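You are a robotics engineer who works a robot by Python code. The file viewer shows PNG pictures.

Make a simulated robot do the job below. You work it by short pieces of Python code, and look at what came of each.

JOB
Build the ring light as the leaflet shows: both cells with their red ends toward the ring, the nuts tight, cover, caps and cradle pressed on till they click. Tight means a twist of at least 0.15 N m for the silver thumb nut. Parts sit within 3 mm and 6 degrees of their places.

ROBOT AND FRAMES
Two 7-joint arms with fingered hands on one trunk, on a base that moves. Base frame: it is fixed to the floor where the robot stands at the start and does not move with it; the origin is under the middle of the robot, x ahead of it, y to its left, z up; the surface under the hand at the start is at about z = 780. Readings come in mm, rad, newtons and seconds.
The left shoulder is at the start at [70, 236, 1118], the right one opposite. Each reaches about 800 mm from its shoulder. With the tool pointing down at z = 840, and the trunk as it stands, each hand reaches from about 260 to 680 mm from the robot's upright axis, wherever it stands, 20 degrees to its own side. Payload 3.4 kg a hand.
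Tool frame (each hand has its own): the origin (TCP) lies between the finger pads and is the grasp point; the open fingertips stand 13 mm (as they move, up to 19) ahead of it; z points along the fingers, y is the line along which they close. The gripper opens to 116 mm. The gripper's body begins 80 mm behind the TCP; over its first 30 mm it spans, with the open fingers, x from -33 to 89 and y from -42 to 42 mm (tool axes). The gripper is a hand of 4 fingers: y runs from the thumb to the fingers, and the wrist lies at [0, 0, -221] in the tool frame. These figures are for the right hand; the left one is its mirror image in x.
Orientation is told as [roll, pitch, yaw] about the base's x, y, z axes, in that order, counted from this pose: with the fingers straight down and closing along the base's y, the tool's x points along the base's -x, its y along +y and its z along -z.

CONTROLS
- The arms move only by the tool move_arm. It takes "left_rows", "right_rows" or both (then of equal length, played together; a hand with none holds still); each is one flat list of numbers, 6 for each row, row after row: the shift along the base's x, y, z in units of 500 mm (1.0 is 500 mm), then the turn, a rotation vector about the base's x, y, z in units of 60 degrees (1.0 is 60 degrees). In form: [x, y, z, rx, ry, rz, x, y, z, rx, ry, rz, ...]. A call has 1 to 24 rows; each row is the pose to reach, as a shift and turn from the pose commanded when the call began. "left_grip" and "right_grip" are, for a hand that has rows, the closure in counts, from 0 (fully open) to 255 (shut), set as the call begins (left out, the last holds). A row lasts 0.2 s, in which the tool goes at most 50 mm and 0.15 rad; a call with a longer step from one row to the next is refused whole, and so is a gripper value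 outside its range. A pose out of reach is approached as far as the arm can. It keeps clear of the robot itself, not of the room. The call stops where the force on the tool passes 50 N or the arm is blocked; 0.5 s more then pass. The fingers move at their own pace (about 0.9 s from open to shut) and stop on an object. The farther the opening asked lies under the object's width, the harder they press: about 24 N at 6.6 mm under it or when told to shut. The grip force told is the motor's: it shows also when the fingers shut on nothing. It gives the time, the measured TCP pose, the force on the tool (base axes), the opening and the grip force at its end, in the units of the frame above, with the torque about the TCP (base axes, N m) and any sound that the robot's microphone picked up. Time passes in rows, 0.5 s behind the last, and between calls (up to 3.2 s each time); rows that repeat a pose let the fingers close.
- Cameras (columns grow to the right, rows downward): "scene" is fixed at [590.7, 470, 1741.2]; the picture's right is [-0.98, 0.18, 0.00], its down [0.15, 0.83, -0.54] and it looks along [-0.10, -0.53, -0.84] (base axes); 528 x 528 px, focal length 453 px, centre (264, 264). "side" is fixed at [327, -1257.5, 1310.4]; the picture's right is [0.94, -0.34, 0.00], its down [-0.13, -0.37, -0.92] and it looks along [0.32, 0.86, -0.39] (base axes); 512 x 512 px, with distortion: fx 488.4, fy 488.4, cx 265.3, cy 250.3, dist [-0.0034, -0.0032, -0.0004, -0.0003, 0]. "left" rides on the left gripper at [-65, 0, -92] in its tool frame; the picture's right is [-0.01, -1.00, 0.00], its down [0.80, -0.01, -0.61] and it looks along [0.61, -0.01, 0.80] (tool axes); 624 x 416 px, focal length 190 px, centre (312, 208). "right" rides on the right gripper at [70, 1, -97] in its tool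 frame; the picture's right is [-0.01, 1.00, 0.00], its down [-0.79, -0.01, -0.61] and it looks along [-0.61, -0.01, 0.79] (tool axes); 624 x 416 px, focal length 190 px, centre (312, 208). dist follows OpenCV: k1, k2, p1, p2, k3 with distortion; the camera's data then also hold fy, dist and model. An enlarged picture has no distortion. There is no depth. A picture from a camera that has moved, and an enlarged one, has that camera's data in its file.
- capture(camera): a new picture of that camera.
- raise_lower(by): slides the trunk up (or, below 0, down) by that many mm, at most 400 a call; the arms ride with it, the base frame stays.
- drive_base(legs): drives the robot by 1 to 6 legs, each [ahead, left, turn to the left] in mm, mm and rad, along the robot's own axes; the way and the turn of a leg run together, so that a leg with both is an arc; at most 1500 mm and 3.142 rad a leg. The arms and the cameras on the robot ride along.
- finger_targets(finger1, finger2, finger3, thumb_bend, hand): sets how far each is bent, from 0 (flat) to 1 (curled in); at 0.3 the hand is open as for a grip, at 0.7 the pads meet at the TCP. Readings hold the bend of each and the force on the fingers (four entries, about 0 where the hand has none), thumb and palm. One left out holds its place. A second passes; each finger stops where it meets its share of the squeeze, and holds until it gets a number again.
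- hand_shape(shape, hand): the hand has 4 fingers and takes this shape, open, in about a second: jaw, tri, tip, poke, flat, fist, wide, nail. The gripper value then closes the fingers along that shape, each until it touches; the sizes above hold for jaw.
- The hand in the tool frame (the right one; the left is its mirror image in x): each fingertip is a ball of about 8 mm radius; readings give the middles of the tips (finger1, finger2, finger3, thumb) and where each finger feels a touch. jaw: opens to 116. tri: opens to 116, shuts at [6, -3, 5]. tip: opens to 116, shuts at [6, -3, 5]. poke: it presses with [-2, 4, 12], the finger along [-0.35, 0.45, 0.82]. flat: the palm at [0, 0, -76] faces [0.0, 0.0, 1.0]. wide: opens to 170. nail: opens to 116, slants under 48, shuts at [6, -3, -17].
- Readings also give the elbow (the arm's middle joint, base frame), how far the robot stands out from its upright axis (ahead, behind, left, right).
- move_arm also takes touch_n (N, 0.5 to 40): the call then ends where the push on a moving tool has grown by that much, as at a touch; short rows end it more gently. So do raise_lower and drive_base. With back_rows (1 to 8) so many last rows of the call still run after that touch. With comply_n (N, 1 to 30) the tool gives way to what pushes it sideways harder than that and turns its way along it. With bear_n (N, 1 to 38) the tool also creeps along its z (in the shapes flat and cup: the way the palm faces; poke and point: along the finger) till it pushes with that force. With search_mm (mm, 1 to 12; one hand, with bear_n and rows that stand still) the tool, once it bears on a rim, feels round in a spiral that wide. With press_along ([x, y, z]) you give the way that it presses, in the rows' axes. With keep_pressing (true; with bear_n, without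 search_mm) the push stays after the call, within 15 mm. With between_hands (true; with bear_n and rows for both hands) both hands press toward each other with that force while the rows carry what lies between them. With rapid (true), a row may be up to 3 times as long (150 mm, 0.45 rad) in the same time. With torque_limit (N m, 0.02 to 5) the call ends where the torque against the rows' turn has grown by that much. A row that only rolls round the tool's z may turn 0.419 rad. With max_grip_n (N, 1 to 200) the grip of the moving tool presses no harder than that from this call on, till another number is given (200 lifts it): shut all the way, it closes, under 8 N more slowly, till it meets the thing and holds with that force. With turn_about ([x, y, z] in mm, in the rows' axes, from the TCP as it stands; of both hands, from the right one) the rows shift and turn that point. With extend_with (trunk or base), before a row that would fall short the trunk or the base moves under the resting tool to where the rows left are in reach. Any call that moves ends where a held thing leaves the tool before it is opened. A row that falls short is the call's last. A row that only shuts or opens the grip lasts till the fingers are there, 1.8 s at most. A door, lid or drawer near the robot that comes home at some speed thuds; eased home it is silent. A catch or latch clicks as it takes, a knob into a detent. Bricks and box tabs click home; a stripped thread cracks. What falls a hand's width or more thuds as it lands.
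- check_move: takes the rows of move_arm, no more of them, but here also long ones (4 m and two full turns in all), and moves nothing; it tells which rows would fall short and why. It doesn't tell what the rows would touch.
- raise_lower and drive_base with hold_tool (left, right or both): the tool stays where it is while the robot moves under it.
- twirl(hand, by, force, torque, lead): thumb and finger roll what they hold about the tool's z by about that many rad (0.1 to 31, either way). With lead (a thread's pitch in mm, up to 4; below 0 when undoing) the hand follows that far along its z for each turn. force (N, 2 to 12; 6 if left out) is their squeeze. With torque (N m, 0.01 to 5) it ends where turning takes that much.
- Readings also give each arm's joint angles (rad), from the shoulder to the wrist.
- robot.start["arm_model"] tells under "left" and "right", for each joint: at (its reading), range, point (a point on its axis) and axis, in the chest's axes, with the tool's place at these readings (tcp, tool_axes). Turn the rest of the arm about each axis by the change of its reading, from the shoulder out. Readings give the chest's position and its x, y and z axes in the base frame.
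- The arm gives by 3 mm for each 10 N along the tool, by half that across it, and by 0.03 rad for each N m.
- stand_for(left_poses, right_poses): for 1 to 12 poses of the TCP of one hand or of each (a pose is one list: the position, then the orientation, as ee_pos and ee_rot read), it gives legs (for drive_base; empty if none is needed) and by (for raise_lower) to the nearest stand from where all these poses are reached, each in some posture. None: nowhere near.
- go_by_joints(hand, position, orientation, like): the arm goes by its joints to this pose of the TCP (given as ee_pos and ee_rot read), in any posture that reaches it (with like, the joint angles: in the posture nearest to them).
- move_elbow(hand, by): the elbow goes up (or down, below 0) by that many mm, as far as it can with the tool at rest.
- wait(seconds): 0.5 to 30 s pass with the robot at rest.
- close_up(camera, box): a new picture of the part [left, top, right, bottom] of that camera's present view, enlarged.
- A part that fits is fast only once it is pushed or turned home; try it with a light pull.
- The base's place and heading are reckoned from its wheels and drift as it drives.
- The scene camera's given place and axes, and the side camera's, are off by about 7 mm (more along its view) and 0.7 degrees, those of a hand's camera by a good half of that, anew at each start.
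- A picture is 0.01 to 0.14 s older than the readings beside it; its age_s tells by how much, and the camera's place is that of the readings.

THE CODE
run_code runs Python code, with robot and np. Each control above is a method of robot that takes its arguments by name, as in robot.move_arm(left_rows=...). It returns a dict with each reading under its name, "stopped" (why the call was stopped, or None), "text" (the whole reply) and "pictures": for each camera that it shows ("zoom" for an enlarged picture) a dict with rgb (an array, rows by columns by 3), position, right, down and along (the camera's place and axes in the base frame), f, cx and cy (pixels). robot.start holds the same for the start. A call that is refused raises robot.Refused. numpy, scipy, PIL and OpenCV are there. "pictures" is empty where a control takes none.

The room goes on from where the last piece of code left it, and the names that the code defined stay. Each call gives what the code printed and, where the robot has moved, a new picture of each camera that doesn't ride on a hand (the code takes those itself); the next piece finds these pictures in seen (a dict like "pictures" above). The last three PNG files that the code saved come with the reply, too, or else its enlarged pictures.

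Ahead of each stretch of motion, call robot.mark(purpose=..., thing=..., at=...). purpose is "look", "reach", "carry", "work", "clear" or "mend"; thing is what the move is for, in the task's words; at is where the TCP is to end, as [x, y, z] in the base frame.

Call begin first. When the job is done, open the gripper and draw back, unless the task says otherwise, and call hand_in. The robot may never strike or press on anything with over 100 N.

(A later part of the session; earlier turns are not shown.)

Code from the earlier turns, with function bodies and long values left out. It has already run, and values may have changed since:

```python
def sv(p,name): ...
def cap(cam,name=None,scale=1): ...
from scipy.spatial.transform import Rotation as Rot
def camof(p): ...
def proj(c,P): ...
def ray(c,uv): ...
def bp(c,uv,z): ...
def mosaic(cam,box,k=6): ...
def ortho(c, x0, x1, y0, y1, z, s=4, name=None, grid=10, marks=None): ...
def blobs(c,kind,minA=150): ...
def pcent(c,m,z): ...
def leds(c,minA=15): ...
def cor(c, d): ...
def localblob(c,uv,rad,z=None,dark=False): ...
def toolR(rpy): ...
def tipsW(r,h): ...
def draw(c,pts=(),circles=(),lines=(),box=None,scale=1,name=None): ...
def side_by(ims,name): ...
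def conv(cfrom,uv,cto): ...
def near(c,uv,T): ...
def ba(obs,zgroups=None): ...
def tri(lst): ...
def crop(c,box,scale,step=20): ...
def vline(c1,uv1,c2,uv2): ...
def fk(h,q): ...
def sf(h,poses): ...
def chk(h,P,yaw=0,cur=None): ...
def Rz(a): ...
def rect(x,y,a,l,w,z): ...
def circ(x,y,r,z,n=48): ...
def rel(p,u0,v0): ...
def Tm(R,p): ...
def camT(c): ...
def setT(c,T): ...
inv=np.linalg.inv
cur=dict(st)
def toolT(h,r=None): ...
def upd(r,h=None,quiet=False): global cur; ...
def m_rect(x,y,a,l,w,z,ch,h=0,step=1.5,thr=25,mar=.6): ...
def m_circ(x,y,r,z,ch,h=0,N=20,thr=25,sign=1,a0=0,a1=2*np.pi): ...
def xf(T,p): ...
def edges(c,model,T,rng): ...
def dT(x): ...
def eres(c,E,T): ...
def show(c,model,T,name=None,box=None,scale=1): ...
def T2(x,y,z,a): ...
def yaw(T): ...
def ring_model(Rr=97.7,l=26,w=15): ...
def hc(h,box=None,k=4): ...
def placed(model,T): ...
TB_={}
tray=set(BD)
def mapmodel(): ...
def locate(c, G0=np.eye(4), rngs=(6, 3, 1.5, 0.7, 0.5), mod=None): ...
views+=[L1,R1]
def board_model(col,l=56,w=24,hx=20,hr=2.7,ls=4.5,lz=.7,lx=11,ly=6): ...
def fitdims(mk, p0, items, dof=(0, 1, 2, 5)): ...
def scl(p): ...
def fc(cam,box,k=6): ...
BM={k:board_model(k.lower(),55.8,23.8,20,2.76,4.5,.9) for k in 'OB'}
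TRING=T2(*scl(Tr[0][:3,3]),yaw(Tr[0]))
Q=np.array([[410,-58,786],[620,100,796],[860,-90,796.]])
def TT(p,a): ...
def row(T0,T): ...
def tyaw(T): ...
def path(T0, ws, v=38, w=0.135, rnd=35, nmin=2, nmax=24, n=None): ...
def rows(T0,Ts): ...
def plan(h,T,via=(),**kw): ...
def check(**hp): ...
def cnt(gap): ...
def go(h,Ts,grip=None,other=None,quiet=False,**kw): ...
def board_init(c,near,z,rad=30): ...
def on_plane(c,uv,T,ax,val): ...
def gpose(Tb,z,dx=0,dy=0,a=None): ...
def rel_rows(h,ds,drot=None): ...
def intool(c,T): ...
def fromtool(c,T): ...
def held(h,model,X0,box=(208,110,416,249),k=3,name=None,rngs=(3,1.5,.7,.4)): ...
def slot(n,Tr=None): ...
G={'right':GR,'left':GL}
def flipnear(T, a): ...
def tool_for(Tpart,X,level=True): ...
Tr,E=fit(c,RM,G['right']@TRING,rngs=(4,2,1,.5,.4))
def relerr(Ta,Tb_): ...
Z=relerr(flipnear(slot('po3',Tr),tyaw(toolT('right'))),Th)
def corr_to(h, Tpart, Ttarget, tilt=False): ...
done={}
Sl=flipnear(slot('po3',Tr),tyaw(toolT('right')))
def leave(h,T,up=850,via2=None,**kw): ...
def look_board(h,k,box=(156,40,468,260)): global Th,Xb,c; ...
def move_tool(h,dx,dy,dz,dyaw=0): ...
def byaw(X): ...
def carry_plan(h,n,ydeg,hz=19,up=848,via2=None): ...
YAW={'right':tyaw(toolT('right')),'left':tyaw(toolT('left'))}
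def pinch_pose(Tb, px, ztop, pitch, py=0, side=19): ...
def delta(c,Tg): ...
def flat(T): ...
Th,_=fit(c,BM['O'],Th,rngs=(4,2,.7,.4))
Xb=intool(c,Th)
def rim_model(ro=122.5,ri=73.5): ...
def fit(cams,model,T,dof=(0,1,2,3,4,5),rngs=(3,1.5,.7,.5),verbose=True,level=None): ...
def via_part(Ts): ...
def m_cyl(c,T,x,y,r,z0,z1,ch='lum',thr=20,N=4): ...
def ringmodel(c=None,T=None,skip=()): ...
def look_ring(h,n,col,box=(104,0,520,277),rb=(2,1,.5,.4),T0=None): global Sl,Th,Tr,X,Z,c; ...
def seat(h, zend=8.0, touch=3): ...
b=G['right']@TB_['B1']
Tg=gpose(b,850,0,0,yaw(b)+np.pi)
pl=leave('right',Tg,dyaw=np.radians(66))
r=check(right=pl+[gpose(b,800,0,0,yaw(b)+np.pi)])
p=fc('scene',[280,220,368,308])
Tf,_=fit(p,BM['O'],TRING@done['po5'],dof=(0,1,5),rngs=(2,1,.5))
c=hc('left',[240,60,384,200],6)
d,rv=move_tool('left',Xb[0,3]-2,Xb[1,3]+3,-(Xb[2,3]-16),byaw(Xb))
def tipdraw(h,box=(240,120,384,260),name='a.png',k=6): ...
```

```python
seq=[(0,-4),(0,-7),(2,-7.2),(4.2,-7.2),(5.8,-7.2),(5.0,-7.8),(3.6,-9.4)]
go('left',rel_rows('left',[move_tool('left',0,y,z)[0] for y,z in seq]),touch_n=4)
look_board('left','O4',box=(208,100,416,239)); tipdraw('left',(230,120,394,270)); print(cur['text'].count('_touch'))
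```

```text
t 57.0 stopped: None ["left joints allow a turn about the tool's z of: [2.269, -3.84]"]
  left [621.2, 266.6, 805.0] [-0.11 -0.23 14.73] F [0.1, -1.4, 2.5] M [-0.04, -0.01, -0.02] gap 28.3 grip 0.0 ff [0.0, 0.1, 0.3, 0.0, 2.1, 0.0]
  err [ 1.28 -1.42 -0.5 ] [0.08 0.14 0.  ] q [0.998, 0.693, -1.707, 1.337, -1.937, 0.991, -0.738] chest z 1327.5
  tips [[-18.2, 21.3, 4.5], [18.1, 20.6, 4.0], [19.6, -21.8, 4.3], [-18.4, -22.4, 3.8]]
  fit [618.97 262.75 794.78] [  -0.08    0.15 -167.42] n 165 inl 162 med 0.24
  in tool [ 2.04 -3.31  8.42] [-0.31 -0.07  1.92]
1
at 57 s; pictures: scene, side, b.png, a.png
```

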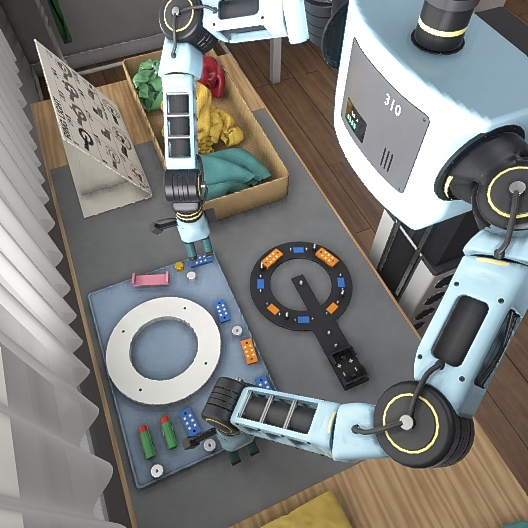

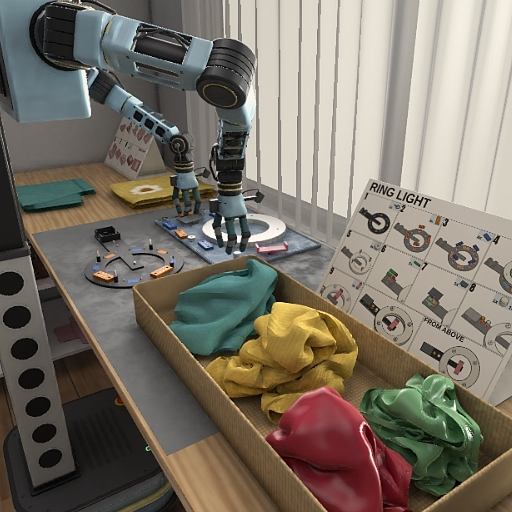

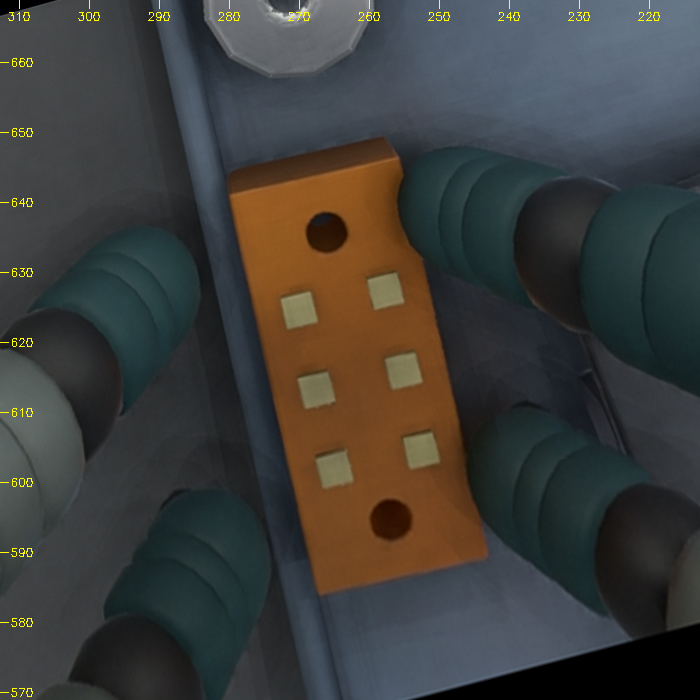

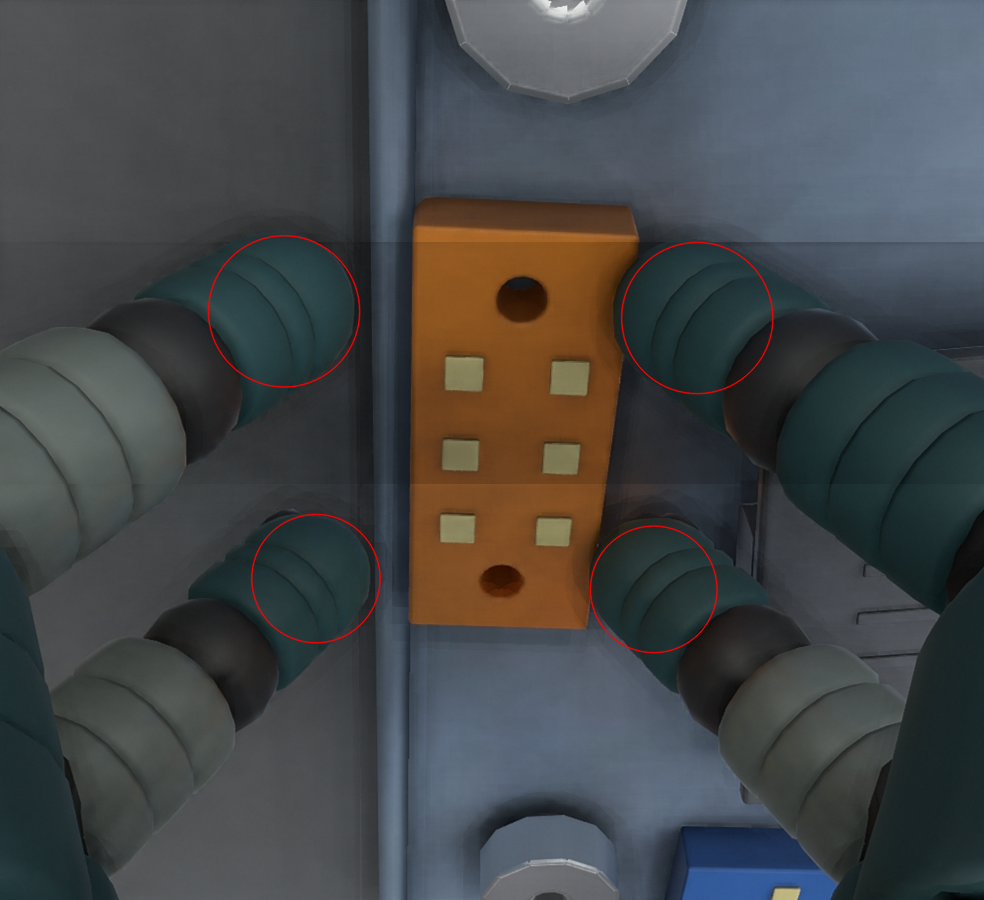

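```python
d,rv=move_tool('left',0,-2.0,-3.2,byaw(Xb))
go('left',rel_rows('left',[d*[1,1,.3],d*[1,1,.75],d],rv)); print(cur.get('left_touch'))
go('left',rel_rows('left',[[0,0,0]]*2),grip=255,max_grip_n=8); print(cur.get('left_touch'))
X,c=held('left',BM['O'],Xb,name='a.png'); print(xf(inv(X),np.array(cur['left_fingertips'])))
```

```text
t 58.1 stopped: None ["left joints allow a turn about the tool's z of: [2.269, -4.189]"]
  left [622.1, 265.8, 801.8] [-0.34 -0.11 13.12] F [1.1, -0.7, 4.9] M [-0.11, -0.12, -0.01] gap 26.6 grip 0.0 ff [0.0, 0.0, 0.2, 0.0, 5.0, 0.1]
  err [-0.39 -1.13  0.  ] [ 0.25 -0.06 -0.32] q [0.995, 0.684, -1.71, 1.326, -1.936, 0.984, -0.77] chest z 1327.5
  tips [[-18.2, 21.3, 4.5], [18.1, 20.6, 4.0], [19.6, -21.8, 4.3], [-19.6, -21.3, 4.9]]
[None, None, None, [-17.2, -21.7, 13.3]]
t 59.1 stopped: None ["left joints allow a turn about the tool's z of: [2.269, -4.189]"]
  left [622.0, 265.3, 801.7] [-0.17 -0.17 12.89] F [0.6, -1.6, 4.7] M [0.04, 0.05, -0.01] gap 23.3 grip 7.6 ff [6.1, 7.6, 7.0, 0.0, 7.1, 0.0]
  err [0.1 0.5 0.1] [-0.18  0.02  0.23] q [0.995, 0.681, -1.712, 1.325, -1.937, 0.986, -0.766] chest z 1327.4
  tips [[-19.3, 16.8, 3.8], [19.2, 17.1, 4.5], [19.3, -19.6, 4.5], [-18.7, -19.6, 3.8]]
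[[-18.6, 11.9, 6.0], [18.7, 13.5, 6.7], [18.5, -13.3, 3.8], [-18.4, -12.7, 4.3]]
  fit [619.63 264.92 795.62] [   2.74   -0.06 -167.37] n 152 inl 146 med 0.29
  in tool [ 2.06 -0.5   5.01] [2.62 0.1  0.15]
[[-21.32 -17.28   2.04]
 [ 17.18 -17.51   1.29]
 [ 17.19  19.15  -0.39]
 [-20.81  19.09   0.37]]
at 59 s; pictures: scene, side, a.png
```

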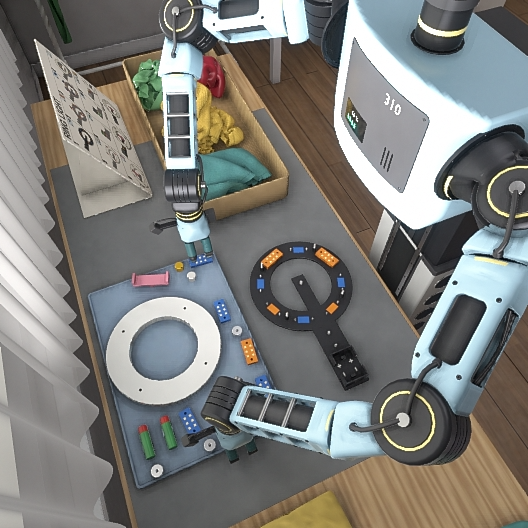

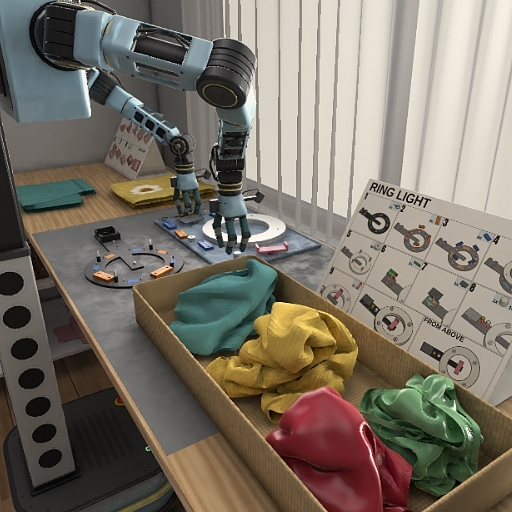

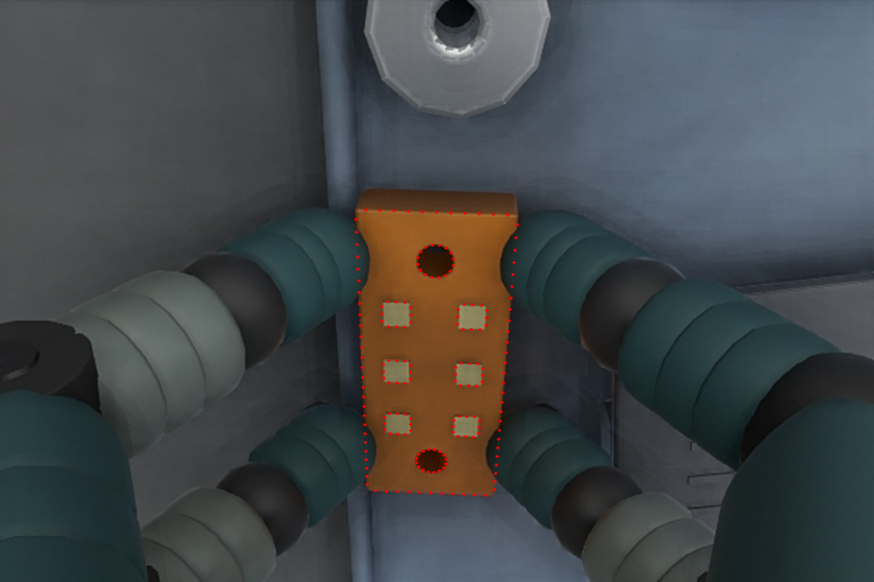

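```python
def carry_plan(h,n,ydeg,hz=19,up=840,via2=None,v=32):
    s=flipnear(G[h]@slot(n),np.radians(ydeg)); Xs=X.copy(); Xs[2,3]+=.6; Tg=tool_for(s@T2(0,0,hz,0),Xs,level=False); p0=toolT(h)[:3,3]
    dy=tyaw(Tg)-tyaw(toolT(h)); dy=(dy+np.pi)%(2*np.pi)-np.pi
    pl=plan(h,Tg,via=[[p0[0],p0[1],up+8]]+([] if via2 is None else via2)+[[Tg[0,3],Tg[1,3],up+8]],rnd=24,rwin=(.15,.85),dyaw=dy,v=v)
    return rel_rows(h,[[0,0,4]])+pl,Tg
pl,Tg=carry_plan('left','po7',35.4); r=check(left=pl)
if 'short' not in r['text']:
    robot.mark(purpose='carry',thing='orange LED board',at=[float(Tg[0,3]),float(Tg[1,3]),800])
    go('left',pl); look_ring('left','po7','O',rb=(3,2,1,.5,.4))
```

```text
[17] ['every row is in reach']
t 61.7 stopped: stopped in row 11 (left hand): the held thing left the tool; the commanded pose is now the measured one ["left joints allow a turn about the tool's z of: [3.491, -3.491]", 'stopped in row 11 (left hand): the held thing left the tool; the commanded pose is now the measured one']
  left [489.7, 148.5, 846.5] [ 1.15 -0.4  24.41] F [0.1, 0.7, 0.5] M [0.04, 0.01, 0.01] gap 2.4 grip 0.1 ff [0.0, 0.0, 0.0, 0.0, 0.0, 0.1]
  err [-135.87 -124.72  -37.8 ] [ 1.14  0.98 10.96] q [0.937, 0.775, -1.792, 2.0, -2.313, 1.234, 0.066] chest z 1325.3
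  tips [[-19.4, 8.5, 5.6], [18.7, 9.4, 3.2], [19.6, -8.9, 5.0], [-18.9, -9.6, 4.9]]
  fit [409.02 -56.39 784.22] [  0.08  -0.14 102.39] n 183 inl 177 med 0.15
  in tool [-3.87  1.06  4.93]
  rel [-188.16  -25.21   54.27] [ 17.58  22.05 -20.11]
at 62 s; pictures: scene, side, a.png
```

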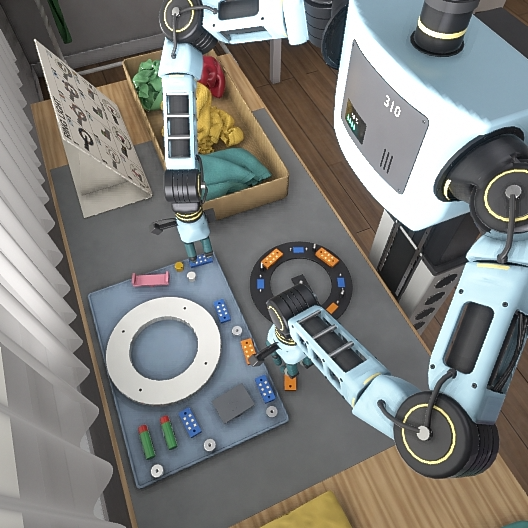

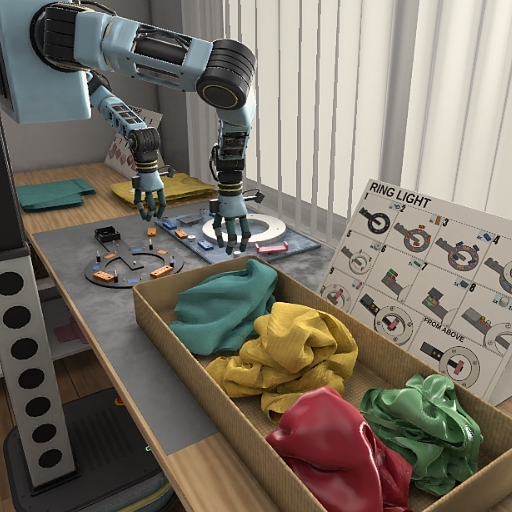

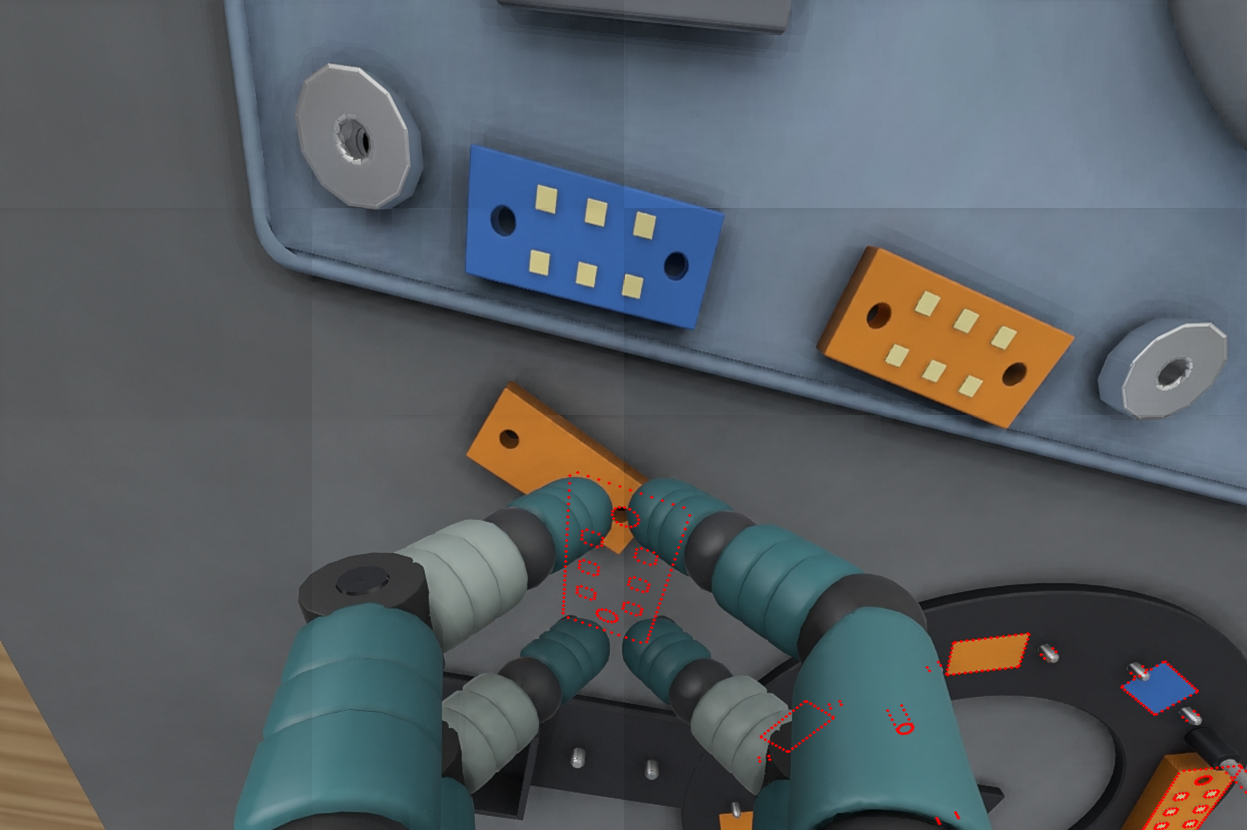

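```python
views.pop(); tray.discard('O4')
BU=[m_rect(0,0,0,55.8,23.8,0,'o',h='far',step=1.5,mar=1.5),m_rect(0,0,0,55.8,23.8,-8.2,'o',h='near',step=1.5,mar=1.5)]+[m_circ(x,0,2.76,0,'dark',N=20) for x in(-20,20)]
p=fc('scene',[220,330,330,430]); q=fc('side',[110,190,195,275])
h1=bp(c,(509,439),789.5); h2=bp(c,(621,515),789.5); a=np.arctan2(*(h1-h2)[1::-1]); print(h1,h2,np.linalg.norm(h1-h2),np.degrees(a))
Tu,_=fit(c,BU,T2(*(h1+h2)/2,a),rngs=(2,1,.5),level=.3); Gl=c['G']; Tum=inv(Gl)@Tu; print(Tum[:3,3])
Tum,_=fit([p,q],BU,flat(Tum),rngs=(2,1,.5),level=.3)
for k in('B3','O3'): 
    T,_=fit(c,BM[k[0]],Gl@TB_[k],dof=(0,1,2,5),rngs=(3,1.5,.5),verbose=False); print(k,(inv(TB_[k])@inv(Gl)@T)[:3,3])
o=ortho(c,440,580,120,260,Tu[2,3]-1,6,'a.png',10)
side_by([show(p,BU,Tum,scale=1.2),show(q,BU,Tum,scale=1.4)],'b.png')
```

```text
[492.12 186.33 789.5 ] [484.5  147.78 789.5 ] 39.301946978976915 78.82199112938746
  fit [486.9  166.85 786.27] [-0.11 -0.05 78.75] n 105 inl 105 med 0.09
[484.82 165.64 786.61]
  fit [485.57 166.63 787.58] [ 0.26 -0.31 79.25] n 225 inl 209 med 0.19
B3 [-0.63  1.08 -0.89]
O3 [-0.55  0.81 -0.51]
at 62 s; pictures: a.png, b.png
```

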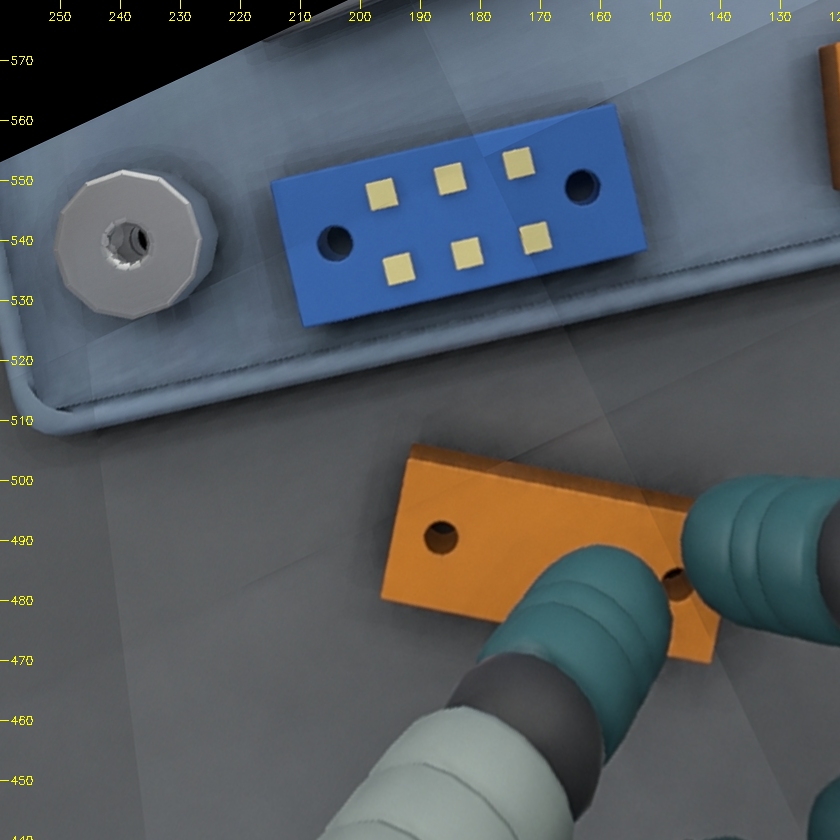

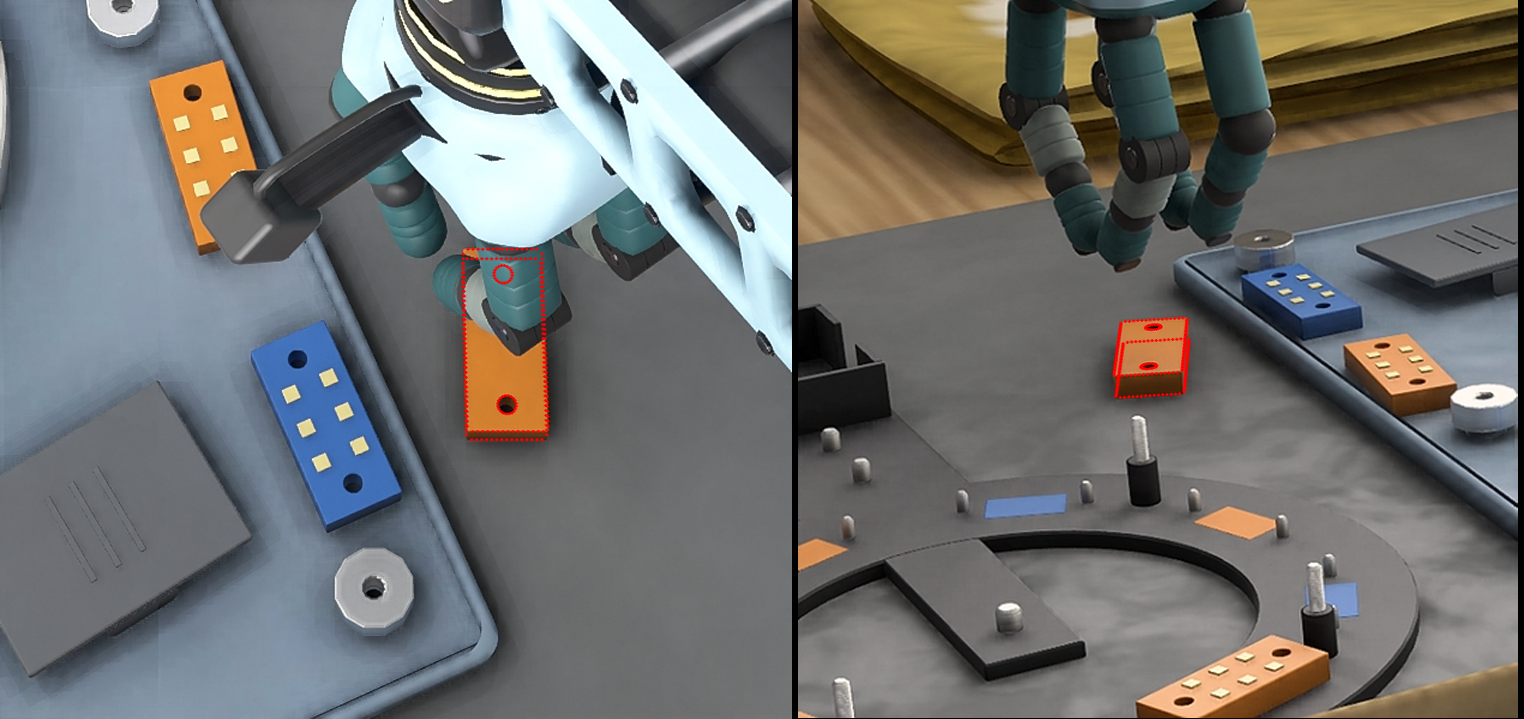

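```python
G['left']=T2(0,0,0,yaw(Gl)); G['left'][:3,3]=xf(Gl,np.array([450,50,785.]))-G['left'][:3,:3]@[450,50,785.]; print(xf(G['left'],Q)-Q)
def Ry(a): return Rot.from_rotvec([0,a,0]).as_matrix()
def handover(az,Pb,pL=80,pR=72):
    # az: way the left fingers point; Pb: the board's middle. returns left tool, right tool
    RL=TT([0,0,0],az)[:3,:3]@Ry(-np.radians(pL)); RR=TT([0,0,0],az)[:3,:3]@Ry(np.radians(pR))
    return Tm(RL,Pb-RL@[0,0,9.5]),Tm(RR,Pb-RR@[19,0,4.5]-RR[:,2]*2)
az=np.radians(-101); Pb=np.array([470,150,850.])
TL,TR=handover(az,Pb); print(TL,TR)
Tpick=gpose(Tu,800-7,0,0,az)
p1=path(toolT('left'),{'T':Tpick,'via':[],'dyaw':np.radians(-125)},n=6); p2=path(Tpick,{'T':TL,'via':[]},n=8); check(left=p1+p2)
TRpre=TR.copy(); TRpre[:3,3]-=TR[:3,2]*45
Tmid=TT([520,20,900],az)
p3=path(toolT('right'),{'T':Tmid,'via':[],'dyaw':np.radians(71)},n=4)+path(Tmid,{'T':TRpre,'via':[]},n=6)+[TR]
s=flipnear(G['right']@slot('po1'),np.radians(-54.6)); Tpl=pinch_pose(s,0,14,np.radians(28)); Tup=Tpl.copy(); Tup[2,3]+=40
p4=[TRpre]+path(TRpre,{'T':Tup,'via':[]},n=8)+[Tpl]; check(right=p3+p4)
```

```text
[[-0.02  1.93 -0.52]
 [ 1.45 -0.05 -0.52]
 [-0.34 -2.29 -0.52]]
[[  0.03   0.98  -0.19 471.79]
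 [  0.17  -0.19  -0.97 159.18]
 [ -0.98   0.    -0.17 851.65]
 [  0.     0.     0.     1.  ]] [[  0.06   0.98   0.18 467.7 ]
 [  0.3   -0.19   0.93 138.17]
 [  0.95   0.    -0.31 833.94]
 [  0.     0.     0.     1.  ]]
[14] ['left hand would fall short: row 10, 11, 12, 13, 14 (row 10: joint 7 at its end (1 is at the shoulder); short by 7.0 mm and 0.192 rad; another posture of the arm reaches the last pose; with extend_with the robot looks for a place from which the rows are in reach)']
[21] ['every row is in reach']
at 62 s; pictures: scene, side
```

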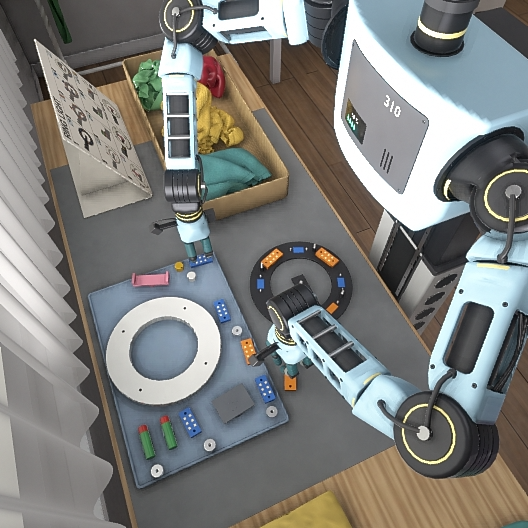

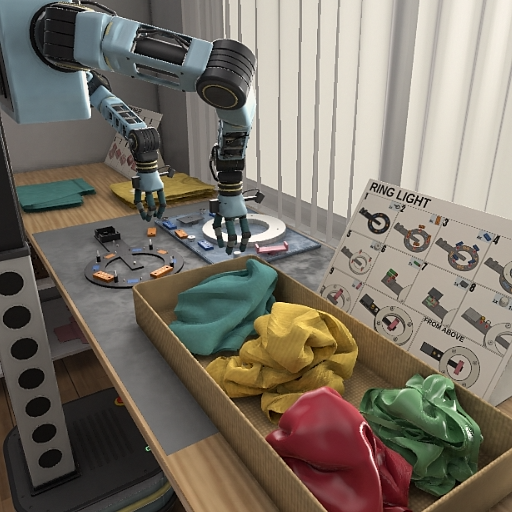

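```python
def ok(**hp):
    r=robot.check_move(**{h+'_rows':rows(toolT(h),Ts) for h,Ts in hp.items()}); t=r['text'].split('\n')[0]; return 'ok' if 'short' not in r['text'] else t[:150]
for azd in(-85,-70,-55,-40):
    az=np.radians(azd); Pb=np.array([460,130,850.]); TL,TR=handover(az,Pb)
    p2=path(Tpick,{'T':TL,'via':[]},n=8)
    TRpre=TR.copy(); TRpre[:3,3]-=TR[:3,2]*45
    p3=path(toolT('right'),{'T':TRpre,'via':[]},n=10)+[TR]; p4=[TRpre]+path(TRpre,{'T':Tup,'via':[]},n=8)+[Tpl]
    print(azd,ok(left=p1+p2),'|',ok(right=p3+p4))
```

```text
-85 left hand would fall short: row 10, 11, 12, 13, 14 (row 10: joint 7 at its end (1 is at the shoulder); short by 6.0 mm and 0.105 rad; another posture  | ok
-70 left hand would fall short: row 10, 11, 12, 13, 14 (row 10: joint 7 at its end (1 is at the shoulder); short by 3.0 mm and 0.052 rad; another posture  | ok
-55 ok | right hand would fall short: row 16, 17, 18, 19, 20, 21 (row 16: joint 3, 5 at its end (1 is at the shoulder); short by 18.0 mm and 0.332 rad; another
-40 ok | right hand would fall short: row 15, 16, 17, 18, 19, 20, 21 (row 15: joint 3, 5 at its end (1 is at the shoulder); short by 19.0 mm and 0.349 rad; ano
at 62 s; pictures: scene, side
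```

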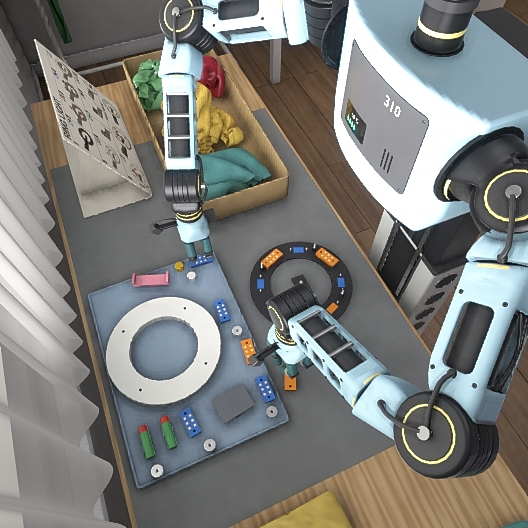

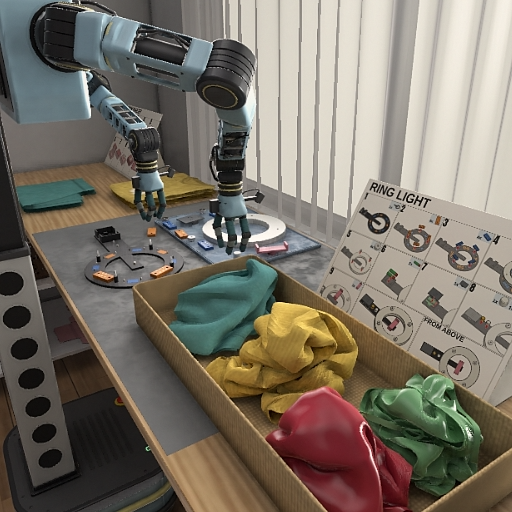

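```python
for azd in(-64,-58):
  for Pb in (np.array([460,130,850.]),np.array([470,170,850.])):
    az=np.radians(azd); TL,TR=handover(az,Pb)
    p2=path(Tpick,{'T':TL,'via':[]},n=8)
    TRpre=TR.copy(); TRpre[:3,3]-=TR[:3,2]*45
    p3=path(toolT('right'),{'T':TRpre,'via':[]},n=8)+[TR]
    print(azd,Pb,ok(left=p1+p2),'|',ok(right=p3))
    for n,yd in(('po1',-54.6),('po1',125.4),('po7',215.4),('po7',35.4)):
        s=flipnear(G['right']@slot(n),np.radians(yd)); Tpl=pinch_pose(s,0,14,np.radians(28)); Tup=Tpl.copy(); Tup[2,3]+=40
        Tv=TT([500,20,890],np.radians(255))
        pa=[TRpre]+path(TRpre,{'T':Tup,'via':[]},n=10)+[Tpl]
        pb=[TRpre]+path(TRpre,{'T':Tv,'via':[]},n=6)+path(Tv,{'T':Tup,'via':[]},n=6)+[Tpl]
        print('    ',n,yd,ok(right=p3+pa)[:100],'|',ok(right=p3+pb)[:100])
```

```text
-64 [460. 130. 850.] left hand would fall short: row 11, 12, 13, 14 (row 11: joint 7 at its end (1 is at the shoulder); short by 14.0 mm and 0.314 rad; another posture of  | ok
     po1 -54.6 ok | ok
     po1 125.4 ok | ok
     po7 215.4 ok | ok
     po7 35.4 right hand would fall short: row 17, 18, 19, 20, 21 (row 17: joint 5, 7 at its end (1 is at the shou | right hand would fall short: row 21, 22, 23 (row 21: joint 5, 7 at its end (1 is at the shoulder); s
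-64 [470. 170. 850.] left hand would fall short: row 10, 11, 12, 13, 14 (row 10: joint 7 at its end (1 is at the shoulder); short by 3.0 mm and 0.087 rad; another posture  | ok
     po1 -54.6 ok | ok
     po1 125.4 ok | ok
     po7 215.4 ok | ok
     po7 35.4 right hand would fall short: row 17, 18, 19, 20, 21 (row 17: joint 5, 7 at its end (1 is at the shou | right hand would fall short: row 21, 22, 23 (row 21: joint 5, 7 at its end (1 is at the shoulder); s
-58 [460. 130. 850.] ok | ok
     po1 -54.6 right hand would fall short: row 14, 15, 16, 17 (row 14: joint 3, 5 at its end (1 is at the shoulder | ok
     po1 125.4 ok | ok
     po7 215.4 ok | ok
     po7 35.4 right hand would fall short: row 17, 18, 19, 20, 21 (row 17: joint 5, 7 at its end (1 is at the shou | right hand would fall short: row 21, 22, 23 (row 21: joint 5, 7 at its end (1 is at the shoulder); s
-58 [470. 170. 850.] ok | ok
     po1 -54.6 right hand would fall short: row 14, 15, 16, 17, 18, 19, 20, 21 (row 14: joint 3, 5 at its end (1 is | ok
     po1 125.4 ok | ok
     po7 215.4 ok | ok
     po7 35.4 right hand would fall short: row 17, 18, 19, 20, 21 (row 17: joint 5, 7 at its end (1 is at the shou | right hand would fall short: row 21, 22, 23 (row 21: joint 5, 7 at its end (1 is at the shoulder); s
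at 62 s; pictures: scene, side
```

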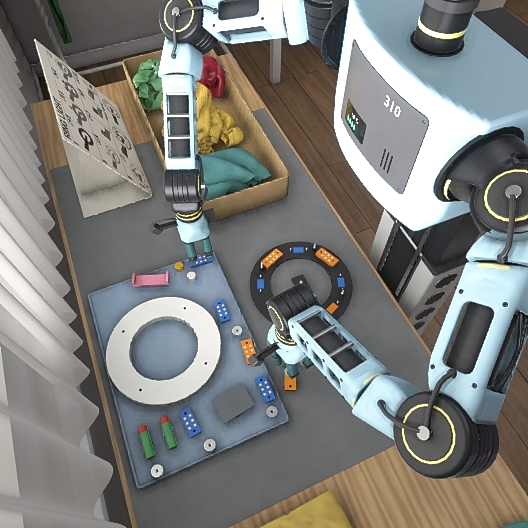

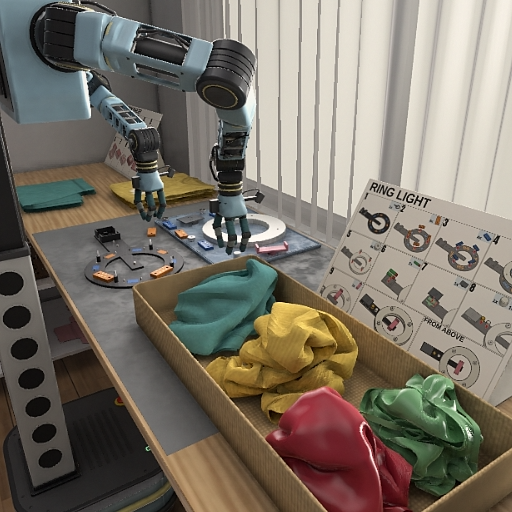

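```python
robot.mark(purpose='mend',thing='orange LED board',at=[485,163,793])
az0=yaw(Tu)-np.pi
Tg=gpose(Tu,Tu[2,3]+18,-4,0,az0)
pl=plan('left',Tg,dyaw=az0-tyaw(toolT('left')),w=.145); print(len(pl))
go('left',pl,grip=cnt(28))
c=hc('left',[208,100,416,270],4); Th,_=fit(c,BU,Tu,rngs=(4,2,1,.5),level=.3); Xb=intool(c,Th); print(Xb[:3,3],np.degrees(byaw(Xb)))
show(c,BU,Th,'a.png');
```

```text
18
t 65.8 stopped: None ["left joints allow a turn about the tool's z of: [1.222, -5.76]"]
  left [488.0, 162.9, 803.7] [   0.23   -0.23 -101.3 ] F [0.1, 0.6, -0.2] M [-0.03, -0.01, 0.0] gap 27.4 grip 0.0 ff [0.0, 0.0, 0.0, 0.0, 0.0, 0.0]
  err [-1.88  0.03  0.57] [0.27 0.18 0.05] q [1.175, 0.667, -2.185, 1.866, -2.255, 0.913, -2.004] chest z 1328.3
  tips [[-18.8, 21.7, 5.3], [18.9, 21.7, 5.2], [19.3, -22.4, 4.6], [-19.3, -21.8, 4.6]]
  fit [488.73 164.8  787.36] [-0.08  0.2  78.85] n 144 inl 142 med 0.17
[ 2.88  0.03 15.81] 0.26575052633041363
at 66 s; pictures: scene, side, a.png
```

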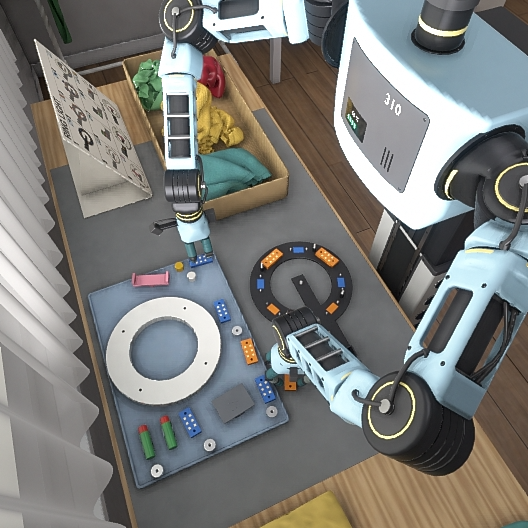

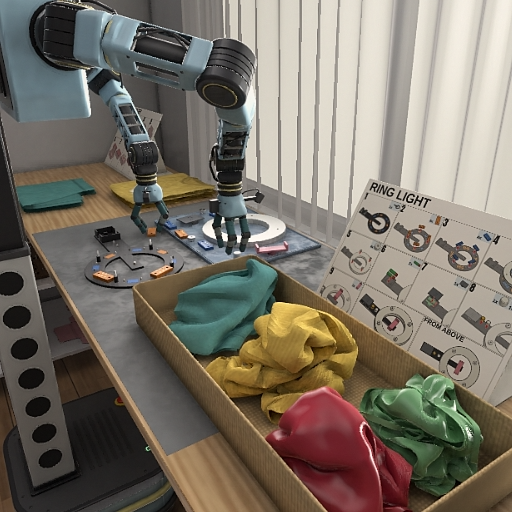

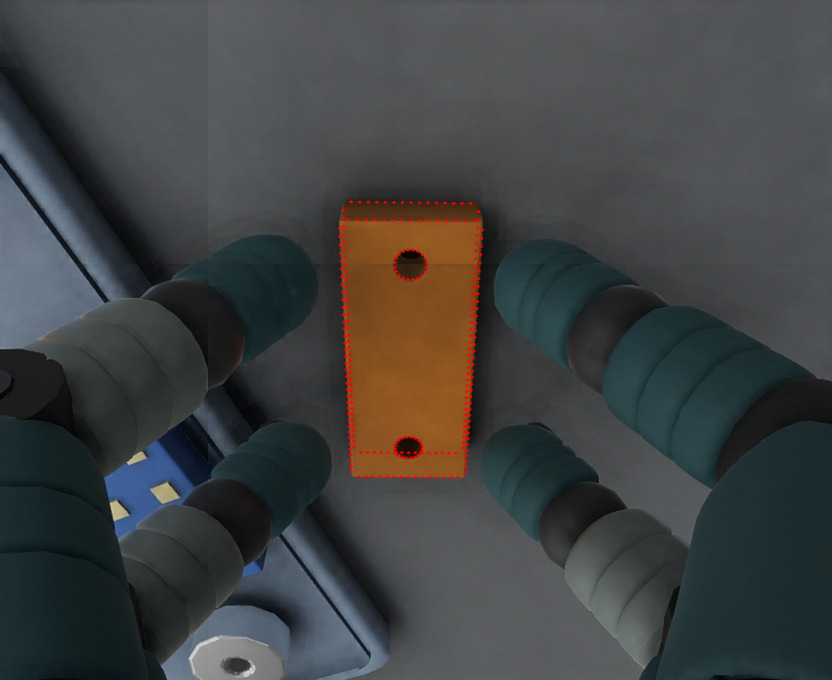

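```python
d,rv=move_tool('left',0,-.2,-12.3,byaw(Xb))
go('left',rel_rows('left',[d*[1,1,.45],d*[1,1,.8],d*[1,1,.95],d],rv)); print(cur.get('left_touch'))
go('left',rel_rows('left',[[0,0,0]]*2),grip=255,max_grip_n=10); print(cur.get('left_touch'))
Xb[2,3]=4.5
X,c=held('left',BU,Xb); print(xf(inv(X),np.array(cur['left_fingertips'])))
go('left',rel_rows('left',[[0,0,4],[0,0,11],[0,0,18]])); print(cur.get('left_touch'))
X,c=held('left',BU,X,name='a.png'); print(xf(inv(X),np.array(cur['left_fingertips'])))
```

```text
t 66.7 stopped: None ["left joints allow a turn about the tool's z of: [1.222, -5.76]"]
  left [486.7, 161.9, 794.0] [   0.23   -0.17 -101.18] F [-0.1, 0.5, 6.4] M [0.16, 0.03, -0.03] gap 27.8 grip 0.0 ff [0.0, 1.7, 3.5, 0.0, 0.4, 0.0]
  err [ 1.1   1.04 -2.6 ] [-0.06  0.01  0.15] q [1.15, 0.648, -2.185, 1.827, -2.265, 0.897, -2.002] chest z 1328.4
  tips [[-18.8, 21.7, 5.3], [18.9, 21.7, 5.2], [19.3, -22.4, 4.6], [-19.3, -21.8, 4.6]]
[None, [19.8, 24.0, 13.3], [19.1, -24.3, 13.9], [-15.6, -24.1, 13.6]]
t 67.7 stopped: None ["left joints allow a turn about the tool's z of: [1.222, -5.76]"]
  left [487.8, 161.5, 793.9] [   0.17   -0.17 -101.36] F [0.4, -0.3, 6.8] M [0.02, -0.04, -0.01] gap 20.7 grip 10.1 ff [10.7, 10.2, 9.5, 0.1, 9.0, 0.1]
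  err [-1.1  0.4  0.1] [-0.01 -0.06  0.17] q [1.15, 0.649, -2.185, 1.827, -2.269, 0.894, -2.002] chest z 1329.1
  tips [[-18.9, 18.5, 3.5], [19.1, 17.8, 3.9], [18.8, -18.7, 3.6], [-18.9, -17.1, 4.7]]
[[-18.7, 14.5, 5.5], [18.7, 13.4, 6.7], [19.0, -13.6, 5.8], [-19.0, -11.5, 3.7]]
  fit [490.34 163.8  786.77] [ 0.53  0.12 79.52] n 118 inl 113 med 0.15
  in tool [3.78 0.87 5.02] [ 0.9   0.04 -0.92]
[[-22.96 -17.23   1.81]
 [ 15.05 -17.15   1.38]
 [ 15.33  19.35   1.11]
 [-22.39  18.34   0.05]]
t 68.8 stopped: None ["left joints allow a turn about the tool's z of: [1.222, -5.76]"]
  left [486.1, 162.9, 810.0] [   0.11   -0.29 -101.24] F [-0.2, 0.7, 0.1] M [-0.02, 0.0, -0.03] gap 20.7 grip 10.0 ff [8.9, 8.4, 8.0, 0.0, 9.0, 0.1]
  err [ 1.7 -1.4  1.9] [ 0.1  -0.08 -0.11] q [1.183, 0.679, -2.182, 1.888, -2.257, 0.925, -2.0] chest z 1327.7
  tips [[-18.9, 18.5, 3.5], [19.1, 17.8, 3.9], [18.4, -16.9, 3.7], [-18.9, -17.1, 4.7]]
[[-18.8, 13.3, 5.3], [18.2, 12.2, 3.8], [18.6, -12.4, 4.1], [-19.0, -10.7, 3.7]]
  fit [490.26 165.9  803.08] [ 0.72  0.01 79.54] n 117 inl 113 med 0.18
  in tool [3.77 0.91 5.09] [ 0.99  0.16 -0.88]
[[-22.93 -17.2    1.95]
 [ 15.08 -17.1    1.44]
 [ 14.9   17.61   1.04]
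 [-22.39  18.36   0.14]]
at 69 s; pictures: scene, side, a.png
```

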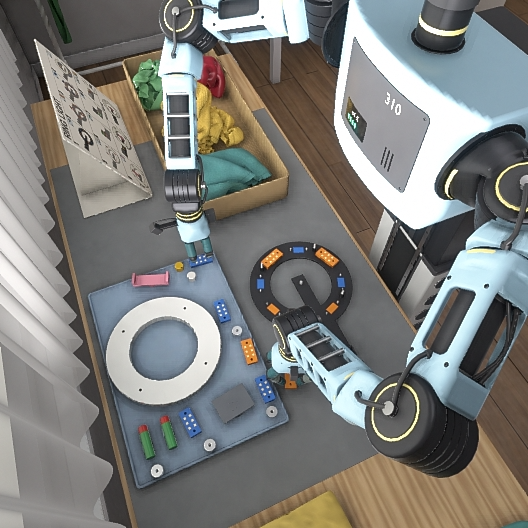

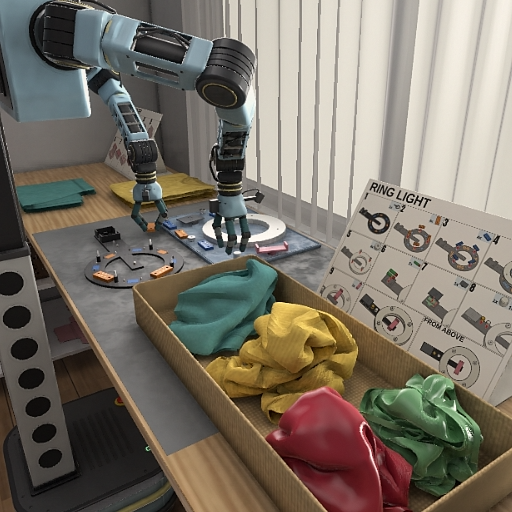

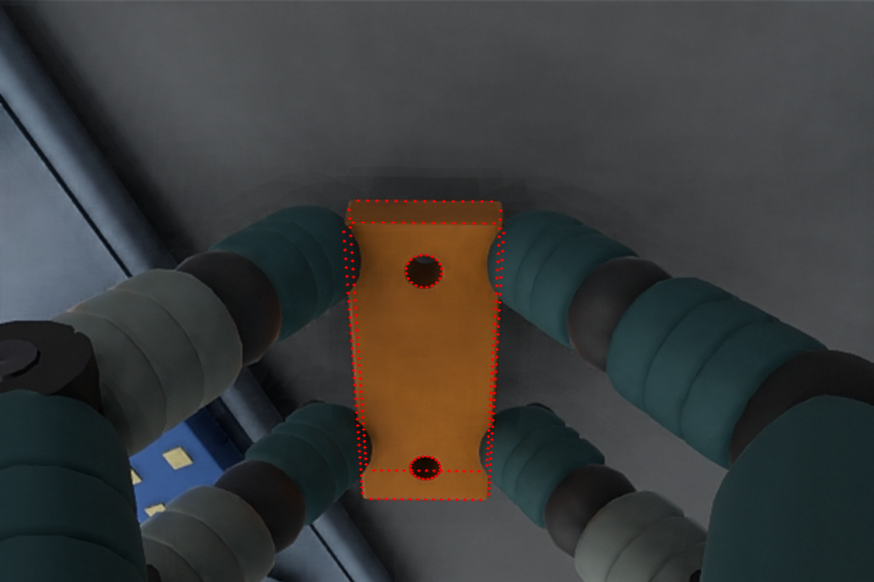

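```python
def handpts(h):
    s=1 if h=='right' else -1; P_=[]
    for x in(-27,27):
        for y in(-30,30): P_.append([x,y,12])
        for y in(-62,62): P_.append([x,y,-40])
    for x in(-35,35):
        for y in(-45,45): P_+=[[x,y,-80],[x,y,-125]]
    for y in(-25,25): P_+=[[-58*s,y,-100],[-58*s,y,-150],[92*s,y*.6,-80],[92*s,y*.6,-120]]
    for a in np.linspace(0,2*np.pi,12,endpoint=False): P_+=[[58*np.cos(a),58*np.sin(a),-221],[45*np.cos(a),45*np.sin(a),-150]]
    return np.array(P_,float)
def lowest(h,Ts):
    out=[]
    for T in Ts:
        W=xf(T,handpts(h)); out.append(np.round(W[np.argmin(W[:,2])]).astype(int).tolist())
    return out
az=np.radians(-55); Pb=np.array([468,160,850.]); TL,TR=handover(az,Pb)
TRpre=TR.copy(); TRpre[:3,3]-=TR[:3,2]*50
pL=plan('left',TL,via=[[478,163,846]],rnd=25,w=.13)
pR=plan('right',TRpre,via=[[600,-80,885]],rnd=80,w=.14); print(len(pL),len(pR))
pL=pL+[pL[-1]]*(len(pR)-len(pL))
print(lowest('left',pL)); print(lowest('right',pR+[TR])); print(ok(left=pL,right=pR))
```

```text
15 19
[[461, 194, 798], [460, 192, 798], [458, 189, 798], [456, 185, 799], [455, 181, 800], [454, 177, 801], [453, 173, 803], [452, 168, 806], [451, 164, 808], [450, 159, 812], [448, 155, 815], [446, 151, 817], [444, 148, 820], [382, 245, 815], [380, 242, 812], [380, 242, 812], [380, 242, 812], [380, 242, 812], [380, 242, 812]]
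[[618, -193, 837], [615, -183, 839], [612, -168, 843], [608, -152, 846], [605, -135, 848], [601, -117, 848], [596, -98, 847], [592, -79, 845], [587, -59, 842], [582, -39, 838], [577, -18, 835], [571, 3, 831], [565, 24, 828], [558, 46, 826], [550, 67, 824], [543, 89, 822], [534, 110, 821], [528, 124, 820], [476, 96, 820], [449, 135, 805]]
ok
at 69 s; pictures: scene, side
```

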